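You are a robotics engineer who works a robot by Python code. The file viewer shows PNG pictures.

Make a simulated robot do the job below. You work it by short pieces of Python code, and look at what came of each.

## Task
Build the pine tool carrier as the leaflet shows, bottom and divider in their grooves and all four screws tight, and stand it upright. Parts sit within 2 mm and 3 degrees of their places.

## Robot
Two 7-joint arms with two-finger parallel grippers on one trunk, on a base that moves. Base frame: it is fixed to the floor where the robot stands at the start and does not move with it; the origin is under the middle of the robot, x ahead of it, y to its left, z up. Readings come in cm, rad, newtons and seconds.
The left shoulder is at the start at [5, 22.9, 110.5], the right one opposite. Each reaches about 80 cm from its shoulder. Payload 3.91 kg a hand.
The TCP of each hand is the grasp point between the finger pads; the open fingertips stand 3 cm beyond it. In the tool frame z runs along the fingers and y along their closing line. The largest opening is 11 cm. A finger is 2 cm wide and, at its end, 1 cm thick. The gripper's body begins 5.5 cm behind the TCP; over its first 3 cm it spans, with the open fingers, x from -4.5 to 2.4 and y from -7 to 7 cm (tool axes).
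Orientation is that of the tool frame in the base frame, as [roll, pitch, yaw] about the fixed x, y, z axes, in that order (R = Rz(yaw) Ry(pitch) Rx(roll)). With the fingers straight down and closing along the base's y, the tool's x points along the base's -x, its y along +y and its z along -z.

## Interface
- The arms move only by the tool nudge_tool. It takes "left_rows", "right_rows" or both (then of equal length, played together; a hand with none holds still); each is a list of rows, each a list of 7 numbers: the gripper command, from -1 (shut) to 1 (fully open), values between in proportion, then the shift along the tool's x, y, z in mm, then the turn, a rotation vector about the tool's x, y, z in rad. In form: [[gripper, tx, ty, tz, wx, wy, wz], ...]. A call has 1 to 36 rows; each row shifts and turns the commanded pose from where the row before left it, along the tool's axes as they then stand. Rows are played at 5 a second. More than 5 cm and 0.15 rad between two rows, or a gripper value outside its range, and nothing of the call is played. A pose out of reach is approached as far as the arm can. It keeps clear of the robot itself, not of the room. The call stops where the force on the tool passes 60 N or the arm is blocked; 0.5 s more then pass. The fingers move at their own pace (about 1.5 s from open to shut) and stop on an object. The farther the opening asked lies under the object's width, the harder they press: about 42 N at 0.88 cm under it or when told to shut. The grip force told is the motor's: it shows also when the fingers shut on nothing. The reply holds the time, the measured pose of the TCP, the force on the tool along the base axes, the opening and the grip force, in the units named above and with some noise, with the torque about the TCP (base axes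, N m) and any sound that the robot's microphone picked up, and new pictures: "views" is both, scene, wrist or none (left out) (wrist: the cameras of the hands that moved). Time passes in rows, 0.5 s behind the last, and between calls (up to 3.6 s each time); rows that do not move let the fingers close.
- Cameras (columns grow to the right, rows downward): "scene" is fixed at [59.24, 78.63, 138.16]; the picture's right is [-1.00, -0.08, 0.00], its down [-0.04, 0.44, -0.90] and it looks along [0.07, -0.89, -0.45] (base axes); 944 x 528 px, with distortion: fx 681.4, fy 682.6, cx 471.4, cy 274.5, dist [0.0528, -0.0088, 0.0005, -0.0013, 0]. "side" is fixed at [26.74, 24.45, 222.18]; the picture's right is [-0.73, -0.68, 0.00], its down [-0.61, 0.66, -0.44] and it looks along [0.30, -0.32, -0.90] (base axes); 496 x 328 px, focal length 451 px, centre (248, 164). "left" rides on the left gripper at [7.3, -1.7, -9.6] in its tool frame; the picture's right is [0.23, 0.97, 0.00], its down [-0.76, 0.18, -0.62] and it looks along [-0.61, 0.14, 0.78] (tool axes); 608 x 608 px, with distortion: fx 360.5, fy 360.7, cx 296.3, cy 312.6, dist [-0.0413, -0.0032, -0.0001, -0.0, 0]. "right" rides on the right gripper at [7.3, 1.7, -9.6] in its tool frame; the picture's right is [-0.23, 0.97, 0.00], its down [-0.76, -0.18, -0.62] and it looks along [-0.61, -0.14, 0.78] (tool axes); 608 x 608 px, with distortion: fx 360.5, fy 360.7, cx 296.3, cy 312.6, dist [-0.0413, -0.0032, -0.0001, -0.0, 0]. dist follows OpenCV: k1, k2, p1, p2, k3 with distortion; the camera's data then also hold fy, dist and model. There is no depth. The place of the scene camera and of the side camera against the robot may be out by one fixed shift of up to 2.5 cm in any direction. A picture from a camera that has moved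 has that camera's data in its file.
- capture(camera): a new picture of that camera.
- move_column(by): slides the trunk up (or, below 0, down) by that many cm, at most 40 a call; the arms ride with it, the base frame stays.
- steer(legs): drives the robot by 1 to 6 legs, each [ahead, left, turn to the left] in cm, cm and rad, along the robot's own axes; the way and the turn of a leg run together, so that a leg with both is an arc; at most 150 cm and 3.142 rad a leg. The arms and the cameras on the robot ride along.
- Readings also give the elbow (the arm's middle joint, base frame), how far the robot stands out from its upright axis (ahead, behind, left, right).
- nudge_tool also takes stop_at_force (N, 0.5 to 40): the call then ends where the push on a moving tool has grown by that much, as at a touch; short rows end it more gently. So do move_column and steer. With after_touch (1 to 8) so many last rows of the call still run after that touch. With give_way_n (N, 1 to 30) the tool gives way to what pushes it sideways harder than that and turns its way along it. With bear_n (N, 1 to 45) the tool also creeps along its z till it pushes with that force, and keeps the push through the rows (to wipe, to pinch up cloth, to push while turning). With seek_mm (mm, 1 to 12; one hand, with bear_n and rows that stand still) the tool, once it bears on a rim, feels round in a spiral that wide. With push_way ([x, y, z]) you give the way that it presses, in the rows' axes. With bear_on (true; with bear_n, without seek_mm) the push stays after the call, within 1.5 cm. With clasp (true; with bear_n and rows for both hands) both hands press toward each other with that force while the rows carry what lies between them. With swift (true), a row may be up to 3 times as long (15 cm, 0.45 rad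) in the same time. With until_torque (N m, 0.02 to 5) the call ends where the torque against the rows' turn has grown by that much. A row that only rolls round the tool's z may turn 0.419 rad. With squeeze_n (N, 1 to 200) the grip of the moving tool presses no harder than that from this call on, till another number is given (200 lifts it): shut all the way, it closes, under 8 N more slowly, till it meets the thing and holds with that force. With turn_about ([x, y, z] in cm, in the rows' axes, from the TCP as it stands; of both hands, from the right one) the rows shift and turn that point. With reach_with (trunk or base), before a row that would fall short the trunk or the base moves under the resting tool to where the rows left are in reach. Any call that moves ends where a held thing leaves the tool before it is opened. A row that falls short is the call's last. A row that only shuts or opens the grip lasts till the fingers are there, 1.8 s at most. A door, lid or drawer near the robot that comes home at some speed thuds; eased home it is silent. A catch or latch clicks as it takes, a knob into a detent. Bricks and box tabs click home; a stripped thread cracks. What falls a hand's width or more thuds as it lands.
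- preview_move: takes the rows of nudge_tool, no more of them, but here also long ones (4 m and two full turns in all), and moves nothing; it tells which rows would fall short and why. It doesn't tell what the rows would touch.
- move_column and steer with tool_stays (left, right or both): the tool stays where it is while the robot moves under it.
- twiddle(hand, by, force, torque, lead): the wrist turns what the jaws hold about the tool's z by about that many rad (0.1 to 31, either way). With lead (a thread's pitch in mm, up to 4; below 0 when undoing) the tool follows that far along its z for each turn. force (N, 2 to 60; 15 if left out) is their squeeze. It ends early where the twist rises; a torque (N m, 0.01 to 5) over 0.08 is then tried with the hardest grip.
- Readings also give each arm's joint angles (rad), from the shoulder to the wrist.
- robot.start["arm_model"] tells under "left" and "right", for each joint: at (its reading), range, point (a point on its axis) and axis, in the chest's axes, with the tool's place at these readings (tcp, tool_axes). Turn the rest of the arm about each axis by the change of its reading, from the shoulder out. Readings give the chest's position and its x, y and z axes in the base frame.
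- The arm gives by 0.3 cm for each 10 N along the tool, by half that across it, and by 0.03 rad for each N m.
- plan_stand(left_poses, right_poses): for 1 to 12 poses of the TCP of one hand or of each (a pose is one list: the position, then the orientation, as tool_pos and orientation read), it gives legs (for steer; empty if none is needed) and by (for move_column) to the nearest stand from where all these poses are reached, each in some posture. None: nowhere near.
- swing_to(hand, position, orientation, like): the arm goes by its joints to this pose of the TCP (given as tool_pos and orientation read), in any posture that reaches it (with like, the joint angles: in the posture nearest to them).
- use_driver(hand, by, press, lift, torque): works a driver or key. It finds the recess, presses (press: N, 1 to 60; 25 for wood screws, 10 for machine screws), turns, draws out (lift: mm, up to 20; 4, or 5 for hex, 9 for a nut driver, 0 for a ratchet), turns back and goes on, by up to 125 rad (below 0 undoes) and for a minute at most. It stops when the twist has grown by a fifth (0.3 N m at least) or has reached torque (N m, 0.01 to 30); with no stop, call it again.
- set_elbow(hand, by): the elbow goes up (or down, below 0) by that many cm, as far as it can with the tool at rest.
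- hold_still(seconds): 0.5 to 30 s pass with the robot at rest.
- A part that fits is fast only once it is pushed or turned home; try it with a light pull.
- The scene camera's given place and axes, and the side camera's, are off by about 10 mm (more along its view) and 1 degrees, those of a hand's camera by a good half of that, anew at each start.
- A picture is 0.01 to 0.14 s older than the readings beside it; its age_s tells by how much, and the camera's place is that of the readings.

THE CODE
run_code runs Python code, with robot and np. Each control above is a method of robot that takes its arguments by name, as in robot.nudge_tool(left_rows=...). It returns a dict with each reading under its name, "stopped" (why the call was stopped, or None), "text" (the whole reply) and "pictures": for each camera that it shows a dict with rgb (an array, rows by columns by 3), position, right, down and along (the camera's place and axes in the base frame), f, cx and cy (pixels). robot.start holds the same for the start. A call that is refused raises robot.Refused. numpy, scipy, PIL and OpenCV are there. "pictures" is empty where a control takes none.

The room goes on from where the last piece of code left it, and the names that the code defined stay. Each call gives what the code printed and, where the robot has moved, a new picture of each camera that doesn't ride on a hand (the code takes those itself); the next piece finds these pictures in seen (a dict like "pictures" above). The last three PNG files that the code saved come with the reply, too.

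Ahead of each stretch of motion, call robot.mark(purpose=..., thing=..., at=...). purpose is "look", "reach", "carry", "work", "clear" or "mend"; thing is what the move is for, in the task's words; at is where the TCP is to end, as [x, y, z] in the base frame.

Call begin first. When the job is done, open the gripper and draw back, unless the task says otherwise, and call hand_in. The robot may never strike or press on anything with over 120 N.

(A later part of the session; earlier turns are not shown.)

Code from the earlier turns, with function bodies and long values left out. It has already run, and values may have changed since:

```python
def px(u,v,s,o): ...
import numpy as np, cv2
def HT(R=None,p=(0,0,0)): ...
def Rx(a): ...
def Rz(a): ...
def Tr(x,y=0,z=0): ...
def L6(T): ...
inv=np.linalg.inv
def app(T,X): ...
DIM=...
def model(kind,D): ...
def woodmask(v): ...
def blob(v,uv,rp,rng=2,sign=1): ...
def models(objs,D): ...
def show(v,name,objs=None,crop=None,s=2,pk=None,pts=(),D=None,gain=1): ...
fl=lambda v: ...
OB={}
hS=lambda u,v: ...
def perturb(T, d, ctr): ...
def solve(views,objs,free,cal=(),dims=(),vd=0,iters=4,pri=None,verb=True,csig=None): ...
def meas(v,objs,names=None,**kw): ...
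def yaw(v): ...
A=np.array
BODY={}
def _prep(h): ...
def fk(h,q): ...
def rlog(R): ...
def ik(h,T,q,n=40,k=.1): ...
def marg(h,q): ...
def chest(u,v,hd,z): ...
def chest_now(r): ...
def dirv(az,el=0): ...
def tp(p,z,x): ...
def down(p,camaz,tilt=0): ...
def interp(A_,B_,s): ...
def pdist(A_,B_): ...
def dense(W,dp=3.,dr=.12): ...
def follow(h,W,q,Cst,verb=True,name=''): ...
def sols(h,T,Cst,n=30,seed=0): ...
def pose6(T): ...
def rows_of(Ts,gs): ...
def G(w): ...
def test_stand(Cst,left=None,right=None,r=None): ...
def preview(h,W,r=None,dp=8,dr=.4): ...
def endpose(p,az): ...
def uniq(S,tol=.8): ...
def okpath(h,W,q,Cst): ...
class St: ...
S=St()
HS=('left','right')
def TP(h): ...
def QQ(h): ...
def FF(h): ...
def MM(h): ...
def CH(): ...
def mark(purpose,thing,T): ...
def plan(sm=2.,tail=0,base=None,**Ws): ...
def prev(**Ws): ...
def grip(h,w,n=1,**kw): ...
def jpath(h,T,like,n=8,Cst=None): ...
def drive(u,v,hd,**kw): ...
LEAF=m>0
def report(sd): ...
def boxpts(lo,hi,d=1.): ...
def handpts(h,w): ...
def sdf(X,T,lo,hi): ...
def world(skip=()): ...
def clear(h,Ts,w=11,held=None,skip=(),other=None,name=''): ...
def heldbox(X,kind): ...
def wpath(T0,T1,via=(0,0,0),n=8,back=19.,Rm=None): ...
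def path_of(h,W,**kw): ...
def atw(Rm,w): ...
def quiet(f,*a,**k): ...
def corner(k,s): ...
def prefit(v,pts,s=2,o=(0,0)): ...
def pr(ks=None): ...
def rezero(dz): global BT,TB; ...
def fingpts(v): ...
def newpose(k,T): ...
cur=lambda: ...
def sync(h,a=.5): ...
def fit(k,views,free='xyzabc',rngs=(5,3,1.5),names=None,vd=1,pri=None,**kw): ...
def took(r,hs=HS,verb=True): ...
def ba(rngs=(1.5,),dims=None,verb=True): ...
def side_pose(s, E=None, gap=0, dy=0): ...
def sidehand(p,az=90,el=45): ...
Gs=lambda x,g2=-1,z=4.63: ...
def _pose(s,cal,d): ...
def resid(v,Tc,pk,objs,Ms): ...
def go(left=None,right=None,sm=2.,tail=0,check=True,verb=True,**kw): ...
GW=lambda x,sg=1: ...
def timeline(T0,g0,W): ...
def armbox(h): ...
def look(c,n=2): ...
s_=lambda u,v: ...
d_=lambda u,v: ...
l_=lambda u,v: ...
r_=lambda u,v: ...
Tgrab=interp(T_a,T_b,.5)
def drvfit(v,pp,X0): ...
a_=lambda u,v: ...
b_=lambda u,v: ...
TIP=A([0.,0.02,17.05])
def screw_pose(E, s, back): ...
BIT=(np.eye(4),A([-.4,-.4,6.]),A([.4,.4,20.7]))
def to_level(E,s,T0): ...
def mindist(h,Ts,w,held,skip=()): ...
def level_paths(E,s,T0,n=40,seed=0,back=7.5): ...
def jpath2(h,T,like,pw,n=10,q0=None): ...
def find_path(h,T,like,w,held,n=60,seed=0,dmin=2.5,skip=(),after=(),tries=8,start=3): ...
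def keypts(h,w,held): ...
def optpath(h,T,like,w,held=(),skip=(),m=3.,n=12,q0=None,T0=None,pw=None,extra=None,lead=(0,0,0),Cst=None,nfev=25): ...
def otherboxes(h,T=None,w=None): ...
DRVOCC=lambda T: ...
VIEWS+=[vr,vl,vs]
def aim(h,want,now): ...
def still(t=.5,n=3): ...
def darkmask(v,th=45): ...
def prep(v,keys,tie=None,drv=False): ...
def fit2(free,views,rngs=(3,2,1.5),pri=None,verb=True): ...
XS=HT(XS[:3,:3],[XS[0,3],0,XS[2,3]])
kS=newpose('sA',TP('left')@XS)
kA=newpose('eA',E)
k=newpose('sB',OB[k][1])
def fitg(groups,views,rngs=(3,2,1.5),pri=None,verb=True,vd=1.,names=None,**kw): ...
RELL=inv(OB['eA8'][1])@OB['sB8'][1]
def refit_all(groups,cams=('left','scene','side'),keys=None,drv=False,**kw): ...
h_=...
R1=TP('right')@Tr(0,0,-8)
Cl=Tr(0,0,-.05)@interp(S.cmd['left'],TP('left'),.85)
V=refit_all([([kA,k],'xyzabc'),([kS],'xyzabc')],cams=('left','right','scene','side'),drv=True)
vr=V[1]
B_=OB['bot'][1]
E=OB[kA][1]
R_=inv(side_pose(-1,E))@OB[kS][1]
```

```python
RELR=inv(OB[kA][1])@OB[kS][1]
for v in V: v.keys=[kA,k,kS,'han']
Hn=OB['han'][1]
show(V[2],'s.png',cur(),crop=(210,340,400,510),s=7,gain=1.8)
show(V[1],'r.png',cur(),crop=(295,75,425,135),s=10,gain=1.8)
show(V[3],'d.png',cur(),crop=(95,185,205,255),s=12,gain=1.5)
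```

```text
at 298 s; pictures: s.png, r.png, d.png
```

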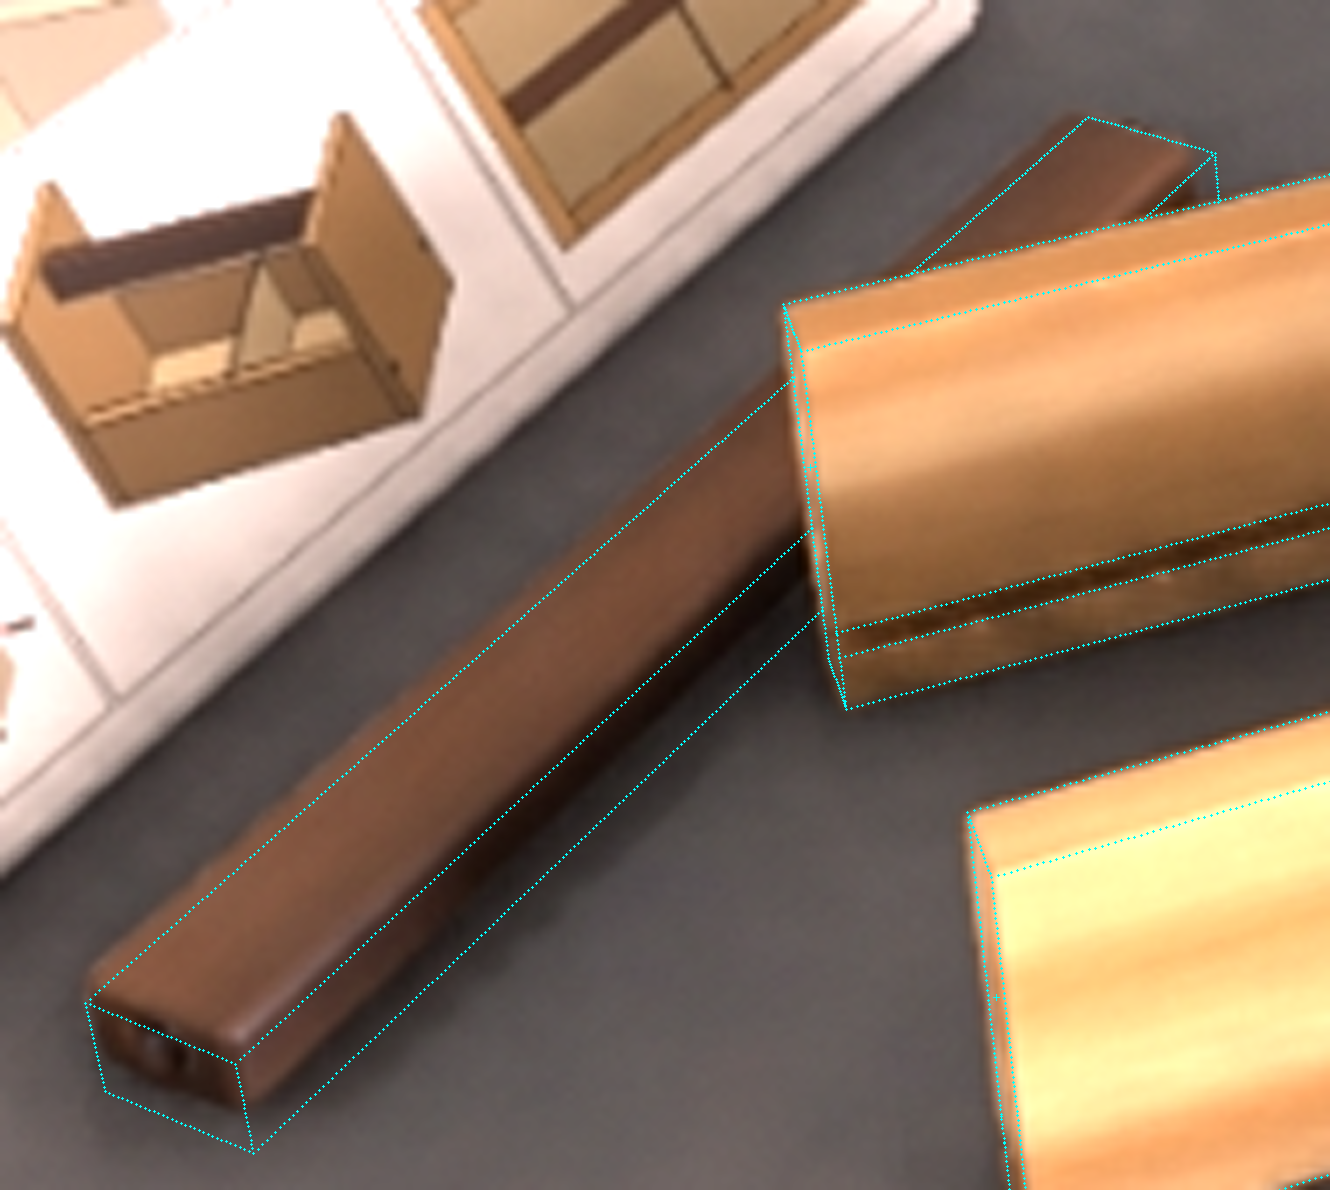

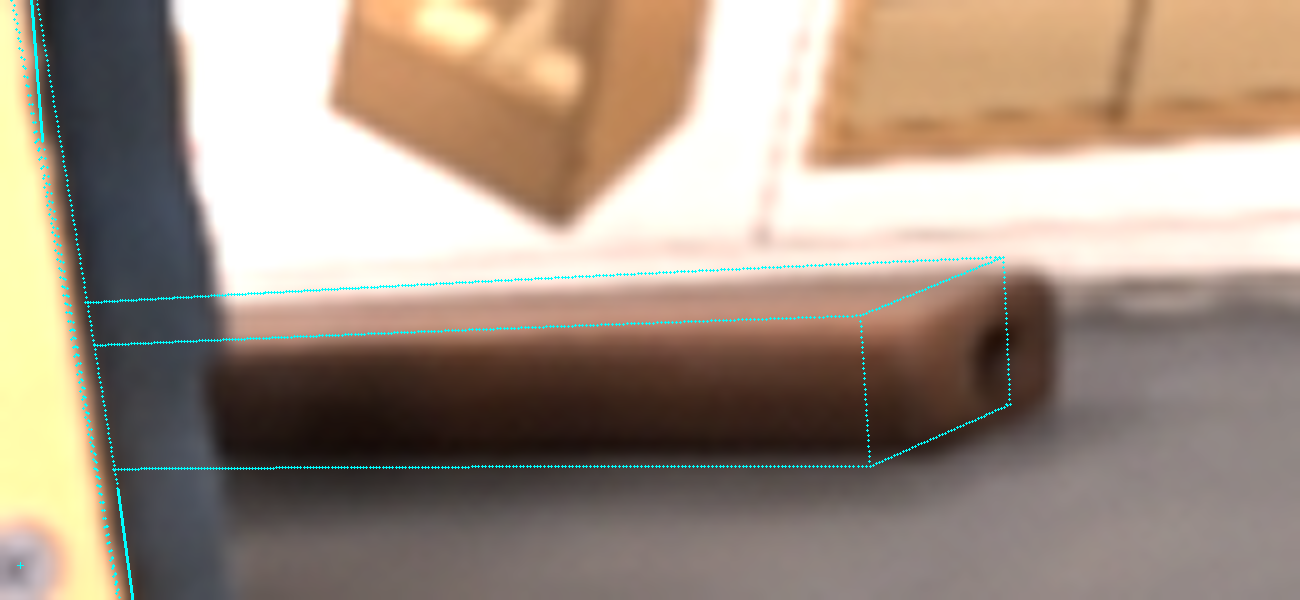

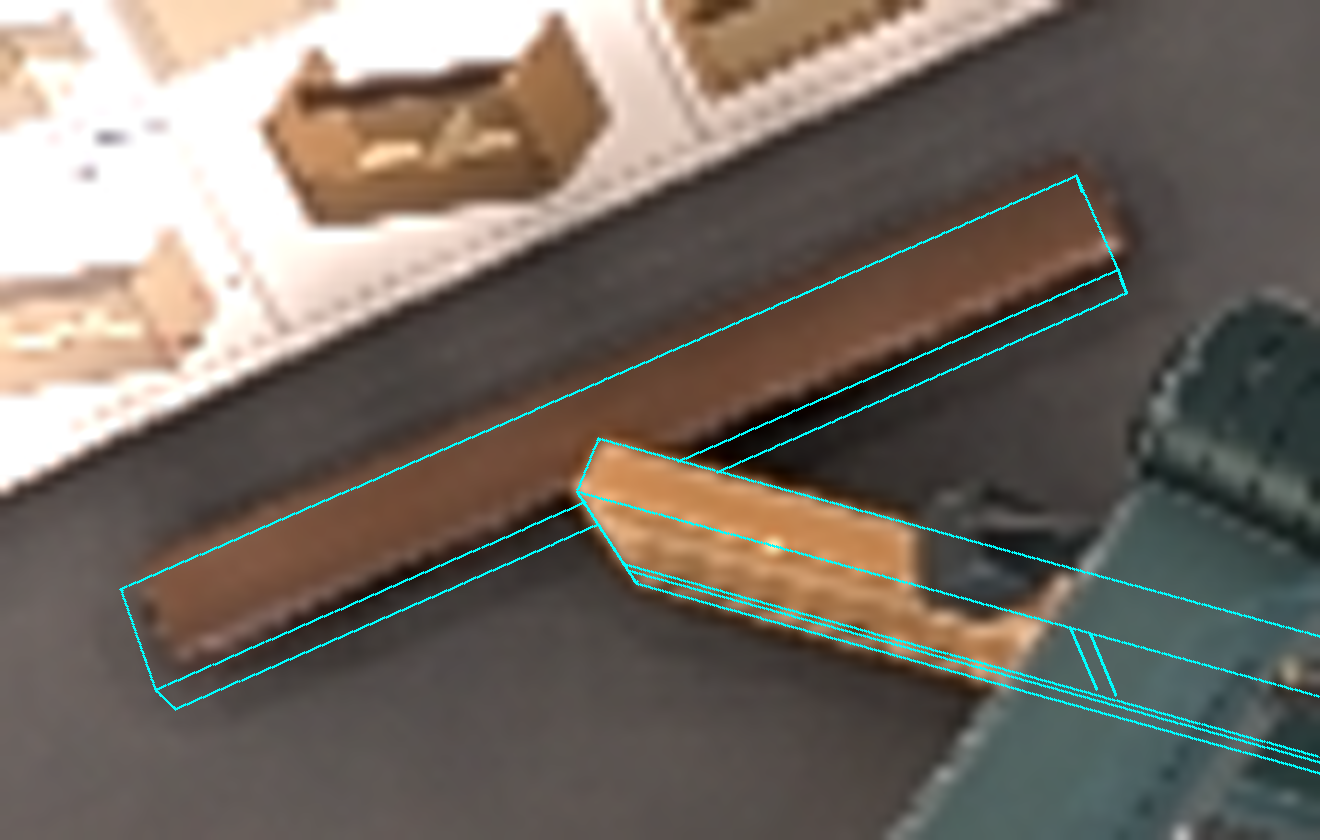

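```python
a=V[2].onh(px(168,1050,7,(210,340)),.9)[0]; print('left hole',a)
OB['han']=('handle',HT(Rz(88.5)@Rx(-90),[31.0,77.4,.9])) if False else ('handle',HT(Hn[:3,:3],[31.0,77.4,.9]))
for v in V: v.mask=woodmask(v)|(BODY[v.c] if v.c in HS else False)|(LEAF if v.c=='scene' else False)
fitg([(['han'],'xyc')],[V[1],V[2],V[3]],names=['han'],rngs=(3,2,2),inner=False)
Hn=OB['han'][1]; print('ends',np.round(app(Hn,[[13.46,0,0],[-13.46,0,0]]),2))
print('right hole px',V[1].proj(app(Hn,[-13.46,0,0])),px(995,355,10,(295,75)))
show(V[2],'s.png',cur(),crop=(210,340,400,510),s=7,gain=1.8)
E0=OB[kA][1]
Ef=HT(Rz(88.84-180),np.r_[app(B_,[14.07+26.92+1.,0,0])[:2],-.03]); print(np.round(Ef[:3,3],2),np.round(app(Ef,[[-1.5,7.52,0],[7,7.52,0]]),2))
```

```text
left hole [31.296 90.801  0.9  ]
fit [('right', 40, 0.88), ('scene', 64, 0.25), ('side', 19, 0.34)]
han [30.975 77.35   0.9  ] 88.46 up [0. 1. 0.]
   sd xyc [0.024 0.064 0.003]
ends [[31.34 90.81  0.9 ]
 [30.61 63.9   0.9 ]]
right hole px [[393.248 110.044]] [394.05 110.05]
[22.76 71.84 -0.03] [[30.31 73.19 -0.03]
 [30.14 64.69 -0.03]]
at 298 s; pictures: s.png
```

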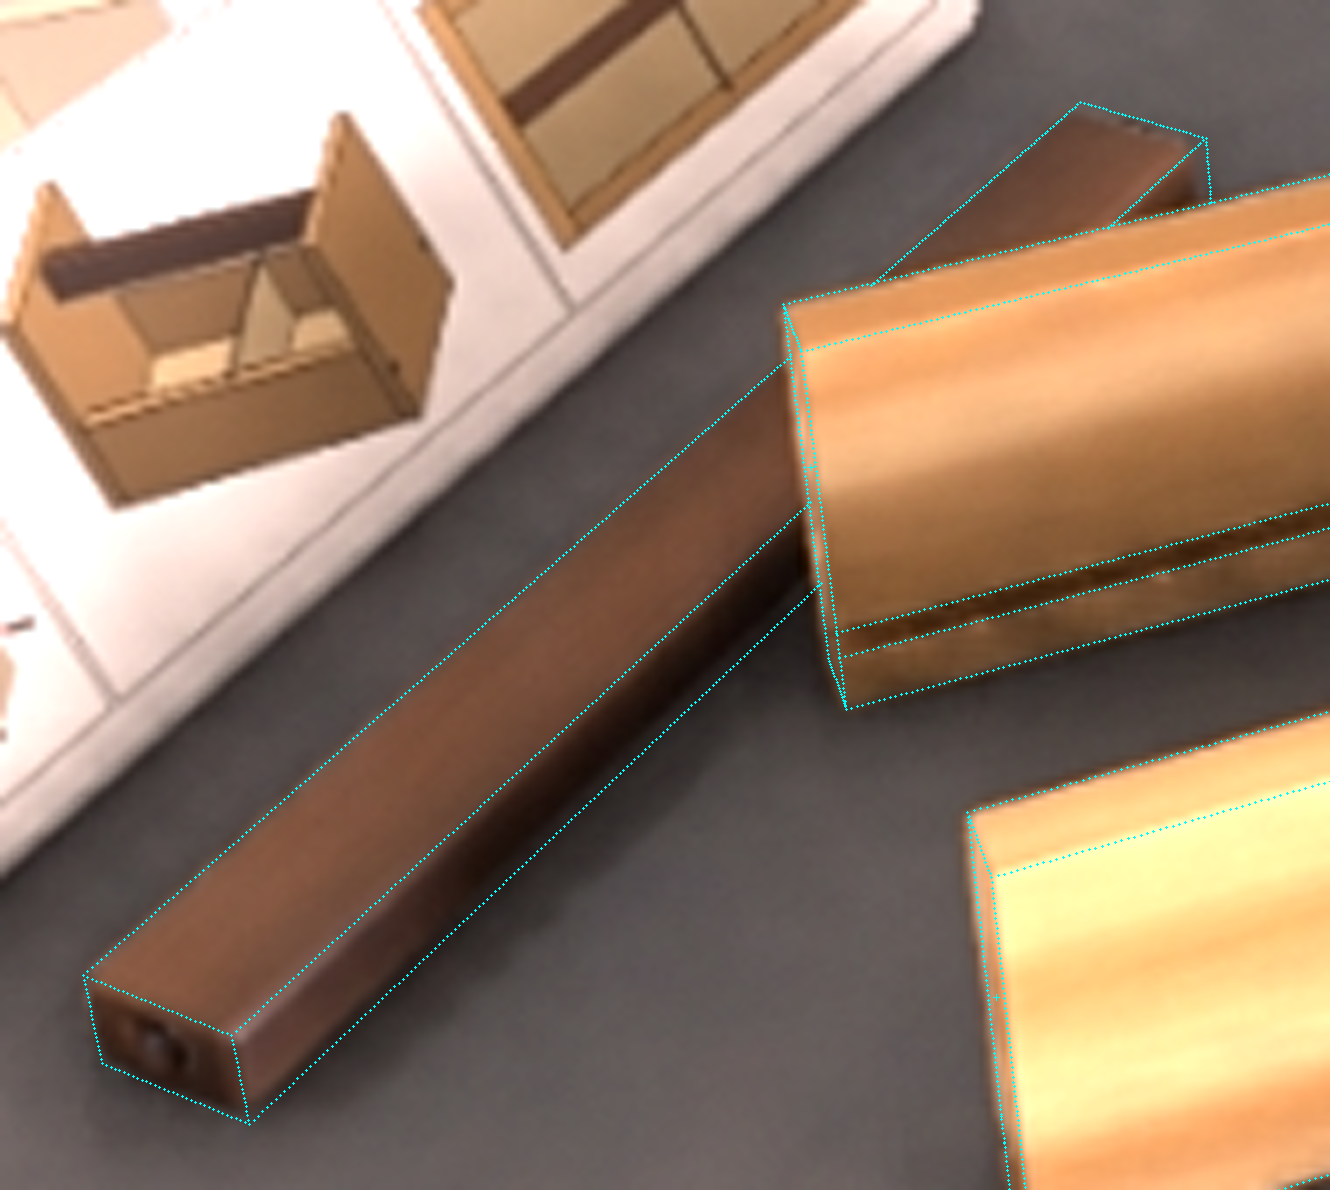

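```python
from scipy.interpolate import PchipInterpolator as PC
E=OB[kA][1]; c0=app(E,[12.7,0,0]); ps0=yaw(E[:3,0]); print(c0,ps0)
kn=A([[ps0,*c0[:2]],[28,11.6,69.8],[0,11.6,65.],[-28,13.6,62.2],[-62,17.4,61.7],[-87,20.2,60.5]])
f_=PC(-kn[:,0],kn[:,1:]); 
def fmove(ps,c): return HT(Rz(ps),[c[0],c[1],0])@inv(HT(Rz(ps0),[c0[0],c0[1],0]))
Ms_=[fmove(p,f_(-p)) for p in np.linspace(ps0,-87,16)]
C0=S.cmd['left']
WL=[(Tr(0,0,.35)@C0,-1.5)]+[(Tr(0,0,.35)@M@C0,-1.45) for M in Ms_[1:]]+[(Tr(0,0,.1)@Ms_[-1]@C0,-1)]
XF={q:inv(C0)@OB[q][1] for q in(kA,k,kS)}
PL=path_of('left',WL)
for q in XF: clear('left',PL,1.5,heldbox(XF[q],OB[q][0]),skip=('eA','sA','sB','table'),name=q)
follow('left',[TP('left')]+[w[0] for w in WL],QQ('left'),CH())
ST1=chest(-22,47,12,CH()[2,3]+82.52); Cn=CH(); Cn=HT(Rz(yaw(Cn[:3,0])),Cn[:3,3])
Rup=Cn@inv(ST1)@Tr(0,0,10.7)@Tgrab; print(np.round(Rup[:3,3],1),yaw(Rup[:3,0]))
so=sols('right',Rup,CH(),20); print(np.round(so[:4],2))
```

```text
[12.934 72.869 -0.03 ] 47.41508958529123
clear left eA9 [('held', 'han', 2.3, 26)]
clear left sB9 [('held', 'han', 0.1, 14), ('held', 'bot', 2.7, 26)]
clear left sA6 [('held', 'bot', 1.4, 22), ('held', 'han', 1.4, 3)]
 left err 0.000 jump 0.12 marg [1.47 0.61 0.74 1.04 1.19 0.65 1.23] q [ 1.43  0.33 -1.71  1.21 -1.63  1.35 -0.56] elbow [-6. 89. 30.]
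[18.2 31.5 28.5] -16.708983857116802
[[ 2.    0.38 -2.13  0.79 -1.02  1.59  0.55]
 [ 2.    0.38 -2.13  0.79 -1.03  1.59  0.55]
 [ 1.83  0.43 -1.66  0.79  1.72 -1.75 -2.53]
 [ 1.82  0.43 -1.64  0.79 -1.43  1.76  0.61]]
at 298 s; pictures: none, as the robot has not moved
```

```python
kn=A([[ps0,*c0[:2]],[28,11.0,69.6],[0,10.2,64.8],[-20,11.0,61.8],[-40,13.6,61.4],[-62,17.1,62.1],[-87,20.2,60.5]])
f_=PC(-kn[:,0],kn[:,1:]); Ms_=[fmove(p,f_(-p)) for p in np.linspace(ps0,-87,16)]
WL=[(Tr(0,0,.35)@C0,-1.5)]+[(Tr(0,0,.35)@M@C0,-1.45) for M in Ms_[1:]]+[(Tr(0,0,.1)@Ms_[-1]@C0,-1)]
PL=path_of('left',WL)
for q in XF: clear('left',PL,1.5,heldbox(XF[q],OB[q][0]),skip=('eA','sA','sB','table'),name=q)
print('min CoM u',min(app(T@XF[kA],[7.7,0,0])[0] for T in PL))
BIT0=(BIT[0],BIT[1],BIT[2]-A([0,0,3.3])) if abs(BIT[2][2]-BIT[1][2])>5 else BIT; print(BIT)
PR=optpath('right',Rup,[1.82,.43,-1.64,.79,-1.43,1.76,.61],4.2,[BIT],m=6,lead=(0,0,17),extra=otherboxes('left'),pw=[.7,1,1,1,1,1.4,1])
for T in PR: print(np.round(app(T,TIP),1),np.round(T[:3,3],1),np.round(T[:3,2],2))
WR=[(T,3) for T in PR]
pl=plan(left=WL,right=WR); dm=99
for TL_,TR_ in zip(pl['left'][0],pl['right'][0]):
    X=app(TR_,keypts('right',4.2,[BIT]))
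    for q in XF: m=model(OB[q][0],DIM); dm=min(dm,sdf(X,TL_@XF[q],m['lo'],m['hi']).min())
print('driver to frame',dm); clear('right',pl['right'][0],4.2,BIT,skip=('eA','sA','sB'),other=(pl['left'][0],1.5))
prev(left=WL,right=WR)
```

```text
clear left eA9 [('held', 'han', 2.3, 26)]
clear left sB9 [('held', 'han', 1.6, 26), ('held', 'bot', 2.7, 26)]
clear left sA6 [('held', 'han', 1.4, 0), ('held', 'bot', 1.8, 23)]
min CoM u 5.288639935577437
(array([[1., 0., 0., 0.],
       [0., 1., 0., 0.],
       [0., 0., 1., 0.],
       [0., 0., 0., 1.]]), array([-0.4, -0.4,  6. ]), array([ 0.4,  0.4, 20.7]))
opt cost 1.99 q1 [ 1.82  0.43 -1.64  0.79 -1.44  1.76  0.61]
[ 8.6 49.2  6.4] [-3.6 37.3  7.6] [ 0.71  0.7  -0.07]
[12.8 46.8  7.7] [ 0.3 35.6 10.4] [ 0.74  0.66 -0.16]
[16.3 44.9  8.6] [ 3.6 34.4 12.9] [ 0.75  0.62 -0.25]
[19.  43.2  9.3] [ 6.4 33.5 15.3] [ 0.74  0.57 -0.35]
[21.1 41.8  9.8] [ 8.9 32.7 17.6] [ 0.71  0.53 -0.46]
[22.5 40.4 10.2] [11.1 32.1 19.8] [ 0.67  0.49 -0.56]
[23.2 39.  10.6] [12.9 31.6 22. ] [ 0.6   0.43 -0.67]
[23.4 37.6 10.9] [14.5 31.3 24. ] [ 0.52  0.37 -0.77]
[23.  36.2 11.2] [15.9 31.1 25.8] [ 0.41  0.3  -0.86]
[22.  34.7 11.3] [17.  31.1 27.3] [ 0.29  0.21 -0.93]
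[20.4 33.1 11.4] [17.8 31.2 28.2] [ 0.15  0.11 -0.98]
[18.2 31.4 11.5] [18.2 31.5 28.5] [-0. -0. -1.]
driver to frame 3.564377603045826
clear right  [('held', 'table', 4.2, 0), ('held', 'other0', 4.7, 4), ('body', 'table', 4.8, 4), ('fing', 'table', 5.3, 2)]
preview 27 rows: every row is in reach
at 298 s; pictures: scene, side
```

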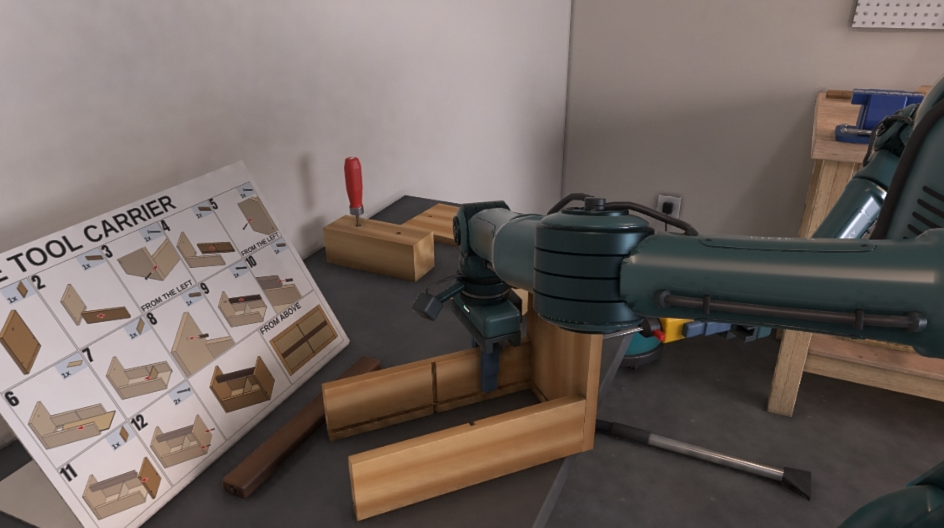

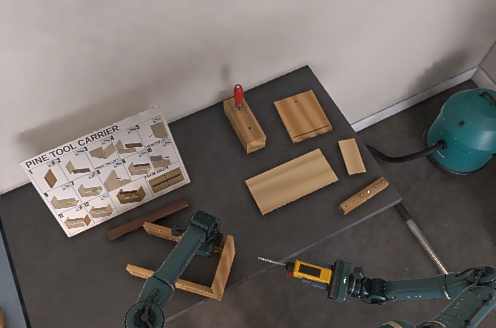

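```python
WR=[(T,-1.5) for T in PR]+[(PR[-1],-6)]
mark('carry','frame of End A and both sides (to the bottom); driver (to its block)',WL[-1][0])
go(left=WL,right=WR,tail=1)
still(.5,1)
def setframe(E):
    global kA,k,kS
    OB[kA]=('end',E); OB[k]=('side',E@RELL); OB[kS]=('side',E@RELR)
def flat(T,z=-.03): return HT(Rz(yaw(T[:3,0])),[T[0,3],T[1,3],z])
kA=newpose('eA',OB[kA][1]); k=newpose('sB',OB[k][1]); kS=newpose('sA',OB[kS][1])
XE=inv(Lg0:=HT(np.eye(3)))  # placeholder
setframe(flat(Ms_[-1]@E))
V=refit_all([([kA,k,kS],'xyc'),(['bot'],'xyc')],cams=('left','right','scene','side'),drv=True,rngs=(6,4,2,1.5))
show(V[2],'s.png',cur(),crop=(330,200,640,480),s=4); show(V[1],'r.png',cur())
```

```text
preview 27 rows: every row is in reach
Traceback (most recent call last):
  File "code105", line 3, in <module>
    go(left=WL,right=WR,tail=1)
    ~~^^^^^^^^^^^^^^^^^^^^^^^^^
  File "code35", line 7, in go
    r=robot.nudge_tool(**{h+'_rows':rows_of(L[a:b+1],g[a:b]) for h,(L,g) in pl.items()},**kw)
Refused: row 19 steps farther than a row can; nothing moved
at 298 s; pictures: scene, side
```

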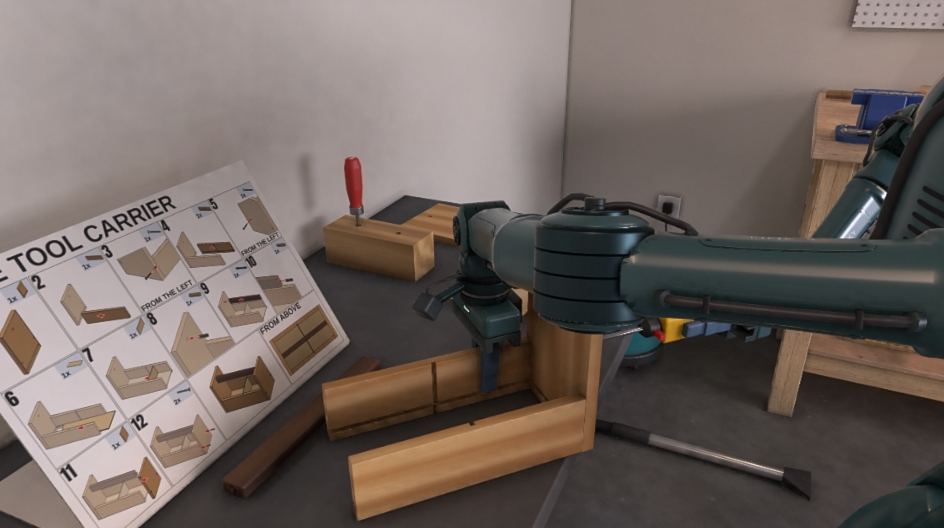

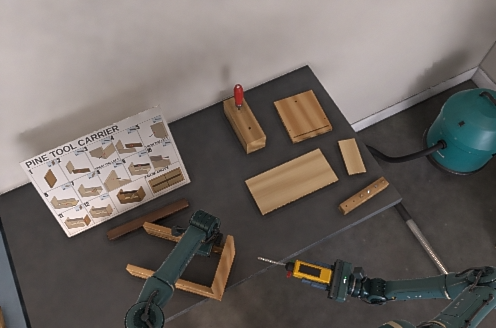

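```python
WR=[(T,3) for T in PR]+[(PR[-1],-4)]
pl=plan(left=WL,right=WR); print({h:np.round(np.max([pdist(a,b) for a,b in zip(L[:-1],L[1:])],0),3) for h,(L,g) in pl.items()})
go(left=WL,right=WR,tail=1)
still(.5,1)
def setframe(E):
    OB[kA]=('end',E); OB[k]=('side',E@RELL); OB[kS]=('side',E@RELR)
def flat(T,z=-.03): return HT(Rz(yaw(T[:3,0])),[T[0,3],T[1,3],z])
kA=newpose('eA',OB[kA][1]); k=newpose('sB',OB[k][1]); kS=newpose('sA',OB[kS][1])
setframe(flat(Ms_[-1]@E))
V=refit_all([([kA,k,kS],'xyc'),(['bot'],'xyc')],cams=('left','right','scene','side'),drv=True,rngs=(6,4,2,1.5))
show(V[2],'s.png',cur(),crop=(330,200,640,480),s=4); show(V[1],'r.png',cur())
```

```text
{'left': array([1.757, 0.105]), 'right': array([2.613, 0.118])}
preview 27 rows: every row is in reach
L [13.13 66.26  4.86] err [ 0.   -0.09 -0.13] [ 0.002 -0.005  0.002] F [ 1.   0.1 -1.3] M [ 0.17 -0.08 -0.05] w 1.5 42.2 q [ 1.51  0.31 -1.84  1.22 -1.54  1.27 -0.55]
R [18.58 31.86 28.26] err [ 0.37  0.35 -0.28] [0.002 0.008 0.002] F [ 0.1 -0.2 -3.6] M [-0.04  0.01  0.02] w 4.18 41.8 q [ 1.73  0.4  -1.41  0.74 -1.64  1.84  0.59]
{'left': array([ 1.2,  0.1, -2. ]), 'right': array([-0.1,  0.2, -3. ])}
fit [('left', 357, 0.14), ('right', 377, 0.16), ('scene', 187, 0.14), ('side', 133, 0.09)]
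eA10 [19.519 72.997 -0.03 ] -86.57 up [0. 0. 1.]
   sd xyc [0.014 0.016 0.001]
bot [21.88  29.89   1.389] 88.86 up [0. 0. 1.]
   sd xyc [0.026 0.029 0.001]
at 304 s; pictures: scene, side, s.png, r.png
```

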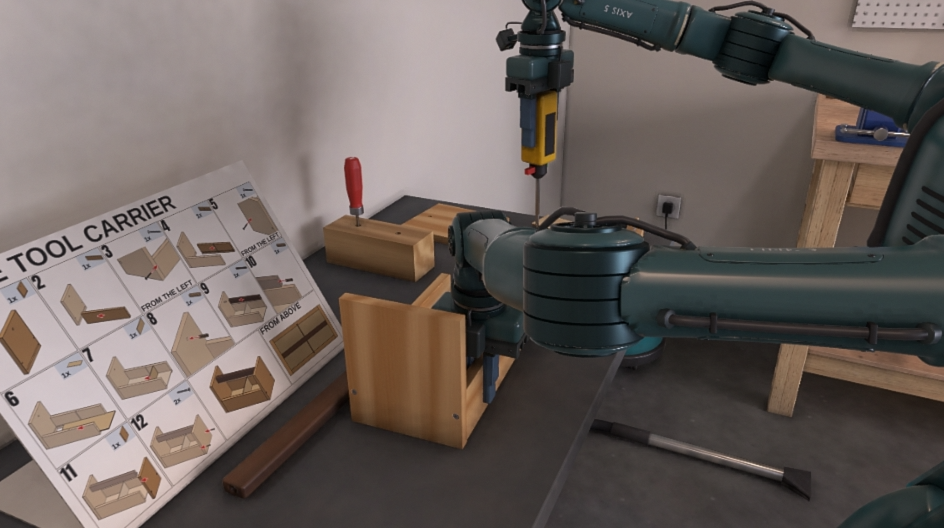

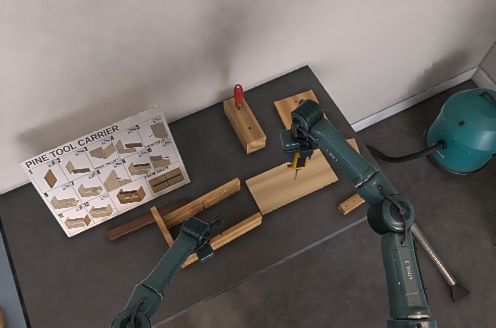

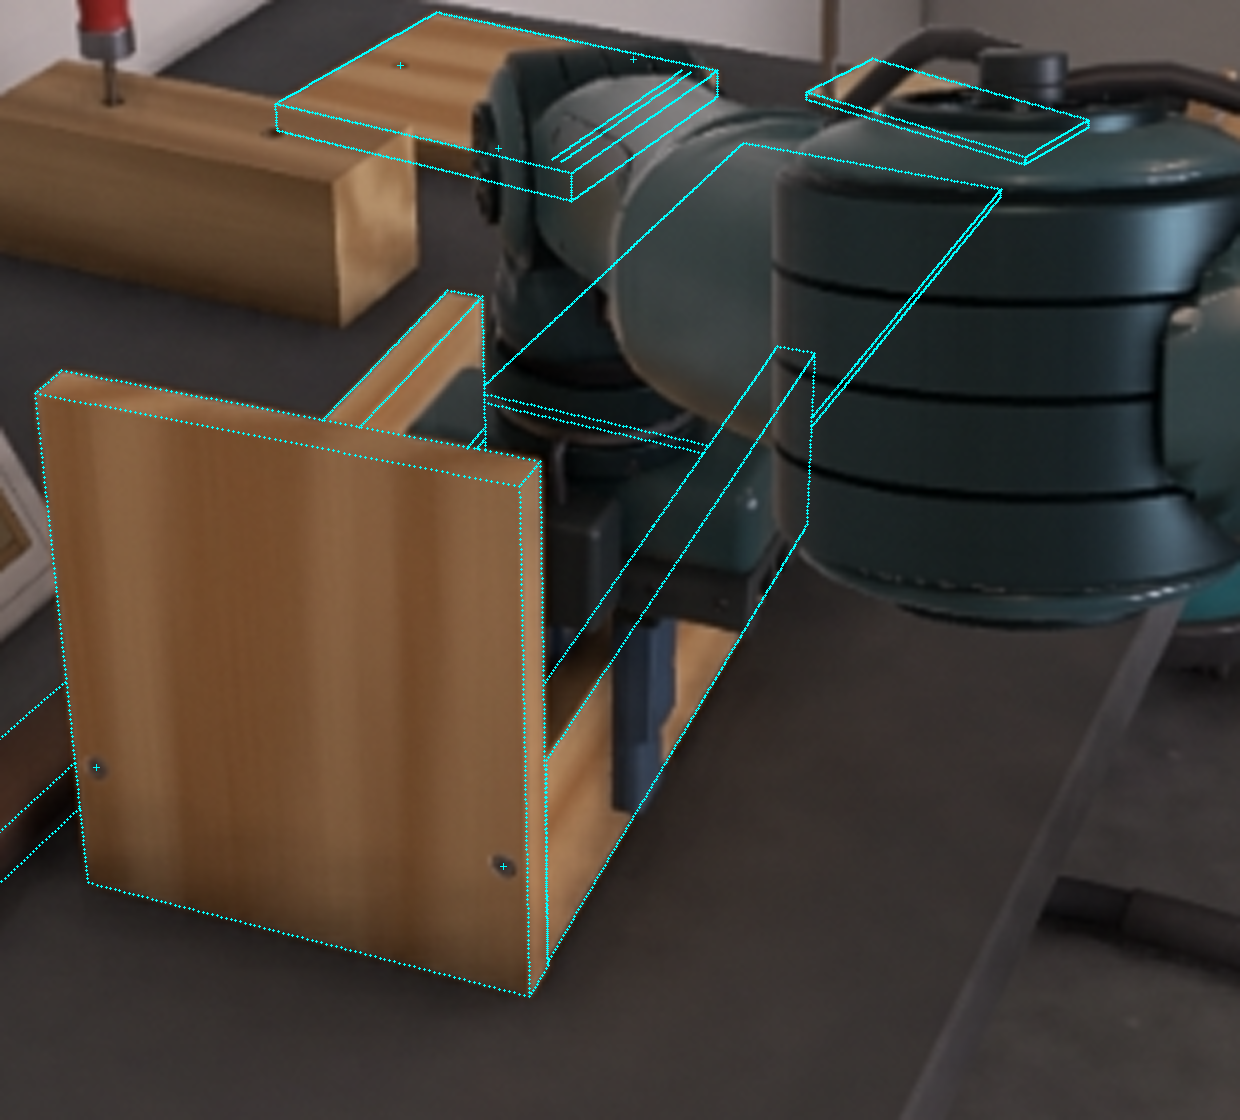

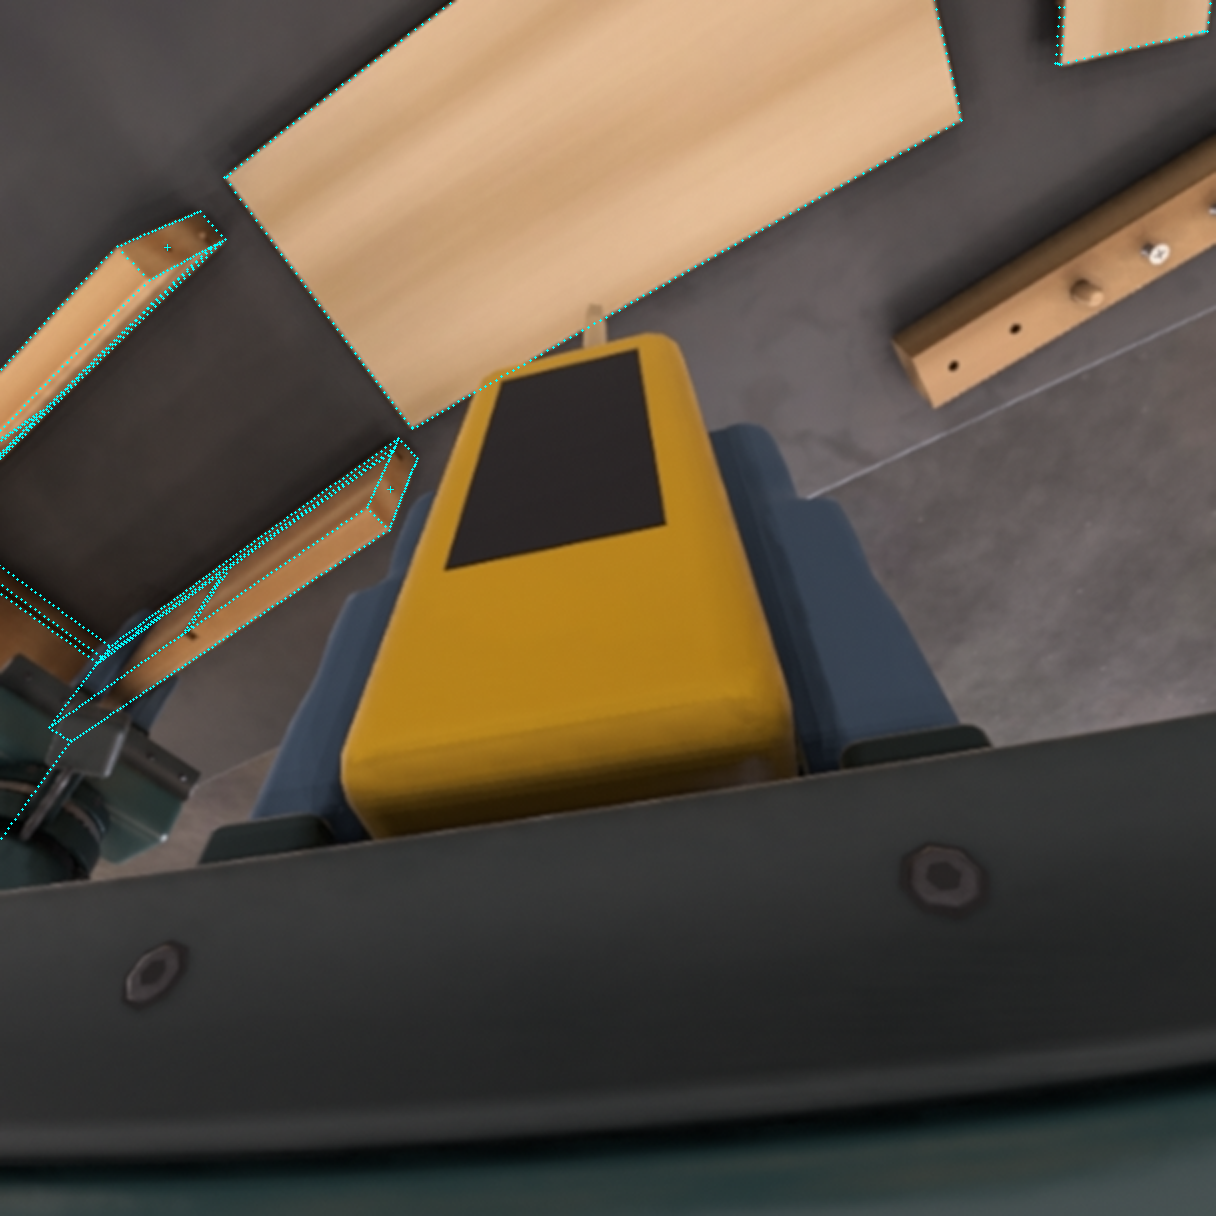

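```python
O_=dict(OB); VK=V
fitg([([kA],'xyc'),([k],'xyzabc'),([kS],'xyzabc'),(['bot'],'xyz')],V,rngs=(2,1.5),pri=(.1,.1,.05,.01,.01,.01))
E=OB[kA][1]
for q,s in((k,1),(kS,-1)): print(q,np.round(L6(inv(side_pose(s,E))@OB[q][1]),3),'groove mouth',np.round(app(inv(E)@OB[q][1],[-s*13.46,.75,1.38]),3))
OB.update(O_)
show(V[1],'r.png',crop=(50,60,230,280),s=6)
XE=inv(TP('left'))@OB[kA][1]; L_before=TP('left'); Cl=S.cmd['left']
mark('carry','driver (to its block)',Tr(0,0,10.7)@Tgrab)
drive(-22,47,12,tool_stays='left')
print(np.round(L6(inv(L_before)@TP('left')),3))
vr=look('right',3); show(vr,'r2.png',pts=[[43.27,34.85,7.1],app(TP('right'),TIP)])
```

```text
fit [('left', 360, 0.1), ('right', 372, 0.11), ('scene', 185, 0.13), ('side', 133, 0.14)]
eA10 [19.51  72.999 -0.03 ] -86.56 up [0. 0. 1.]
   sd xyc [0.018 0.017 0.002]
sB10 [27.025 59.894  0.033] 93.46 up [ 0.002 -0.007  1.   ]
   sd xyzabc [0.025 0.039 0.04  0.003 0.003 0.002]
sA7 [13.62  59.086  0.051] -86.63 up [-0.004  0.01   1.   ]
   sd xyzabc [0.022 0.065 0.029 0.004 0.001 0.001]
bot [21.88  29.901  1.284] 88.86 up [0. 0. 1.]
   sd xyz [0.025 0.034 0.033]
sB10 [-0.073  0.048  0.063 -0.007 -0.002  0.   ] groove mouth [26.995  5.959  1.412]
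sA7 [ 0.076  0.049  0.081  0.01   0.004 -0.001] groove mouth [27.001 -5.994  1.42 ]
L [13.18 65.96  5.01]  F [-0.1  0.6 -1.7] M [-0.11 -0.03  0.07] w 1.5 41.9 q [ 1.59  0.6  -1.96  1.98 -1.72  1.21 -0.31]
R [43.43 34.59 28.42]  F [ 0.3 -0.1 -2.3] M [ 0.02 -0.02  0.02] w 4.18 41.7 q [ 1.74  0.4  -1.44  0.74 -1.61  1.83  0.59]
chest [-22.08  46.85  35.  ] 11.7
[ 0.299 -0.051 -0.149 -0.002 -0.001 -0.003]
at 310 s; pictures: scene, side, r.png, r2.png
```

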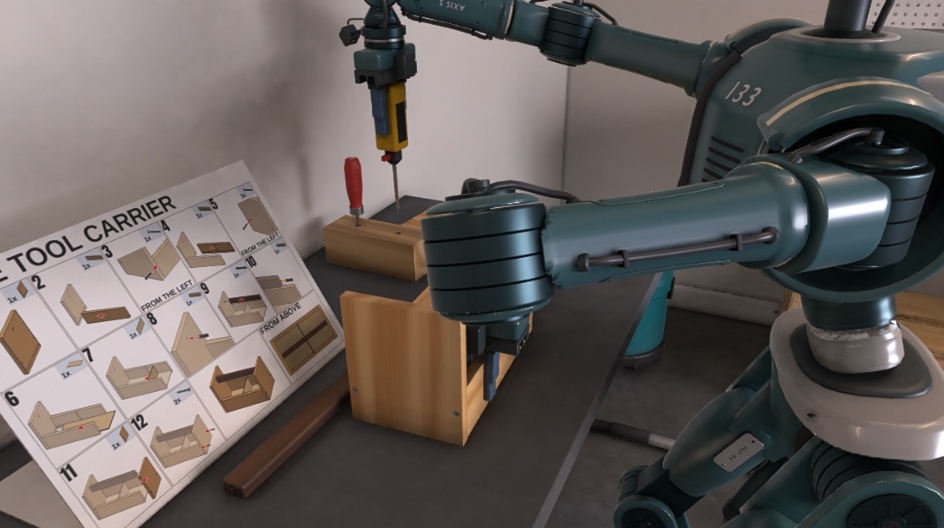

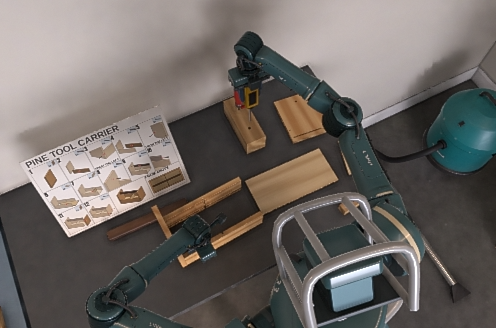

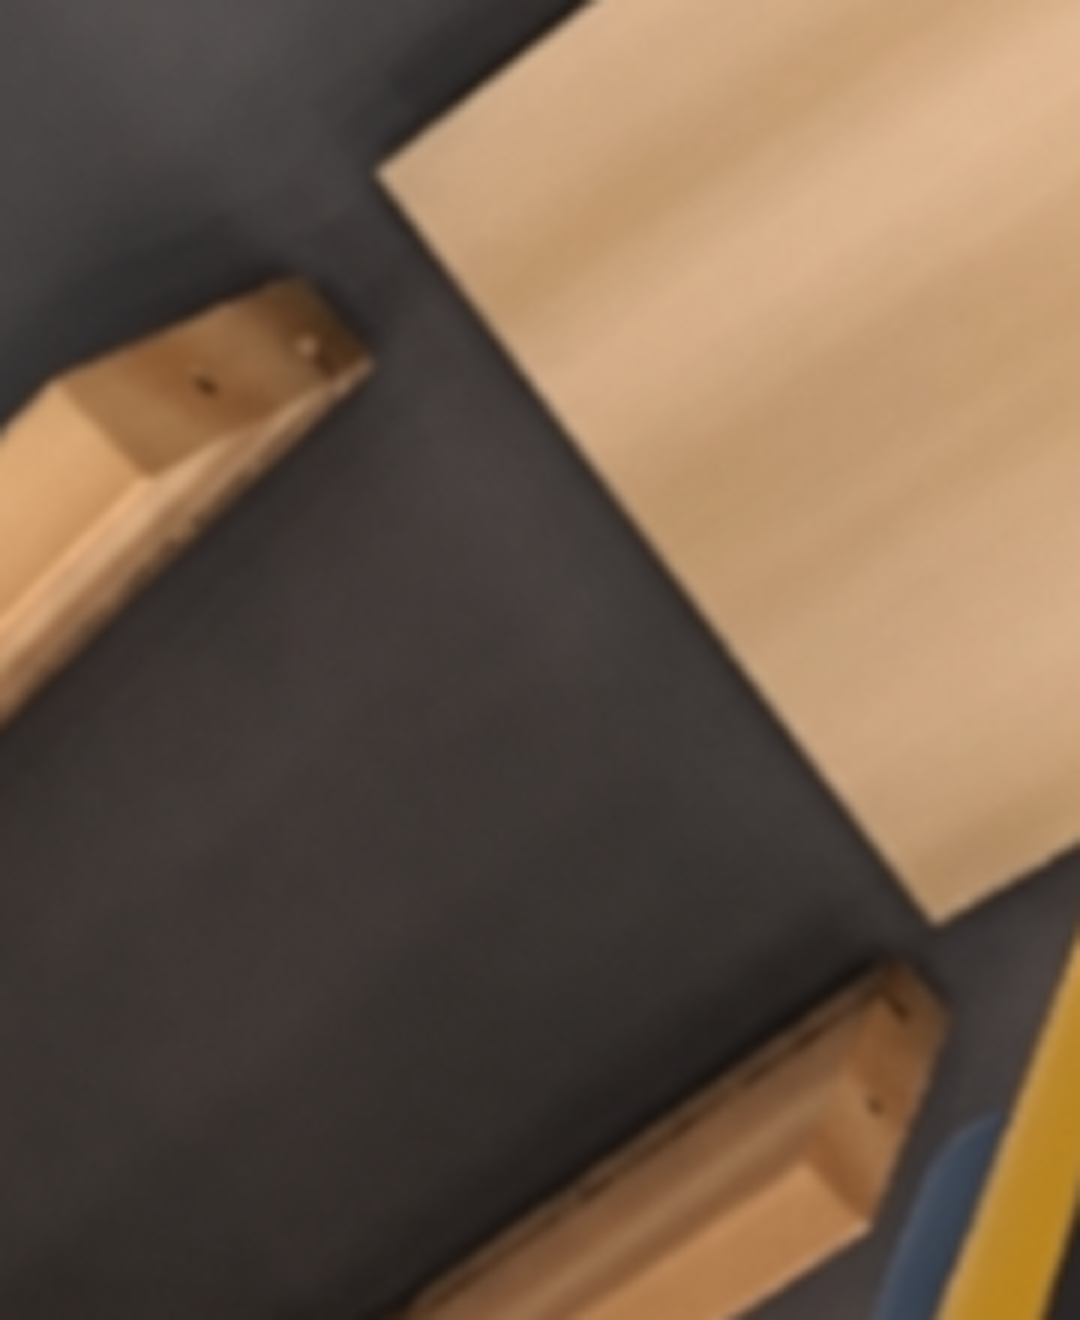

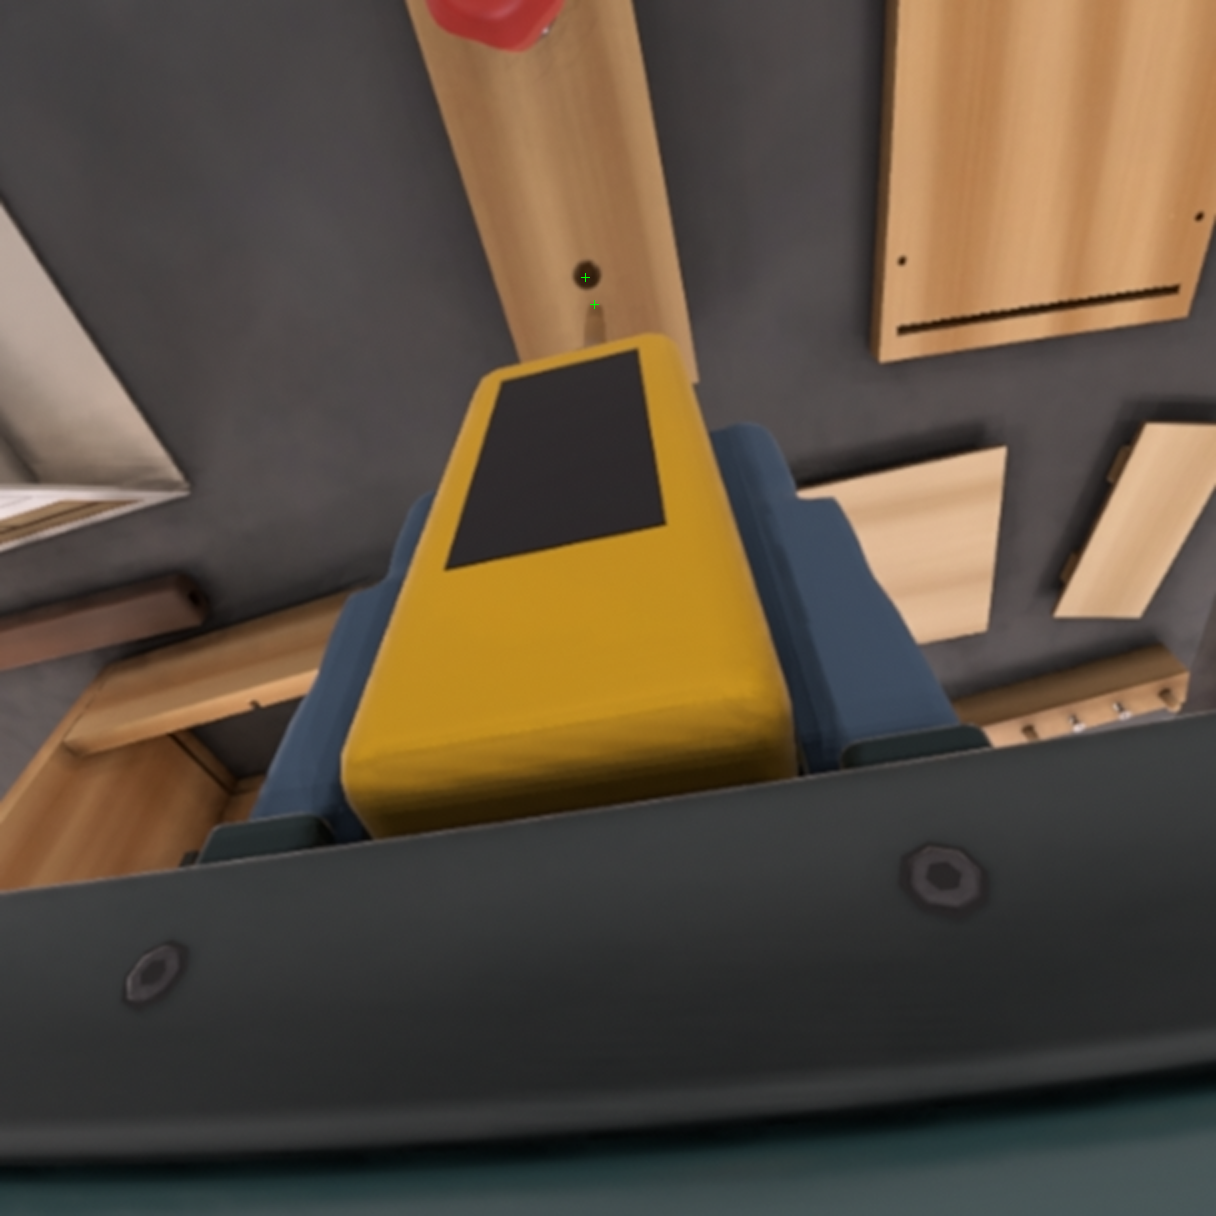

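```python
still(.5,2); vr=look('right',3)
b=blob(vr,px(586,274,2,(0,0)),6.5,2); H_=vr.onh(b,7.1)[0]; print(H_,app(TP('right'),TIP))
for h in HS: S.cmd[h]=TP(h)
want=down(H_,-1.8)@Tr(-TIP); print(want[:3,3])
mark('carry','driver (to its block)',Tgrab)
go(right=[(Tr(0,0,.9)@want,1.5)],tail=1)
vr=look('right',3); tip=app(TP('right'),TIP); print(tip)
show(vr,'r.png',crop=(260,120,340,190),s=10,pts=[H_,tip,tip*[1,1,0]+[0,0,7.1]])
```

```text
{'left': array([ 0.5,  0.7, -2.6]), 'right': array([ 0.2,  0.2, -2.9])}
[43.306 34.725  7.1  ] [43.286 34.482 11.361]
[43.307 34.745 24.15 ]
preview 5 rows: every row is in reach
R [43.21 34.76 24.91] err [-0.09  0.02 -0.14] [0.001 0.003 0.002] F [-0.8 -0.2 -2.9] M [ 0.01 -0.03  0.02] w 4.18 41.5 q [ 1.68  0.44 -1.44  0.83 -1.62  1.77  0.62]
[43.163 34.753  7.86 ]
at 312 s; pictures: scene, side, r.png
```

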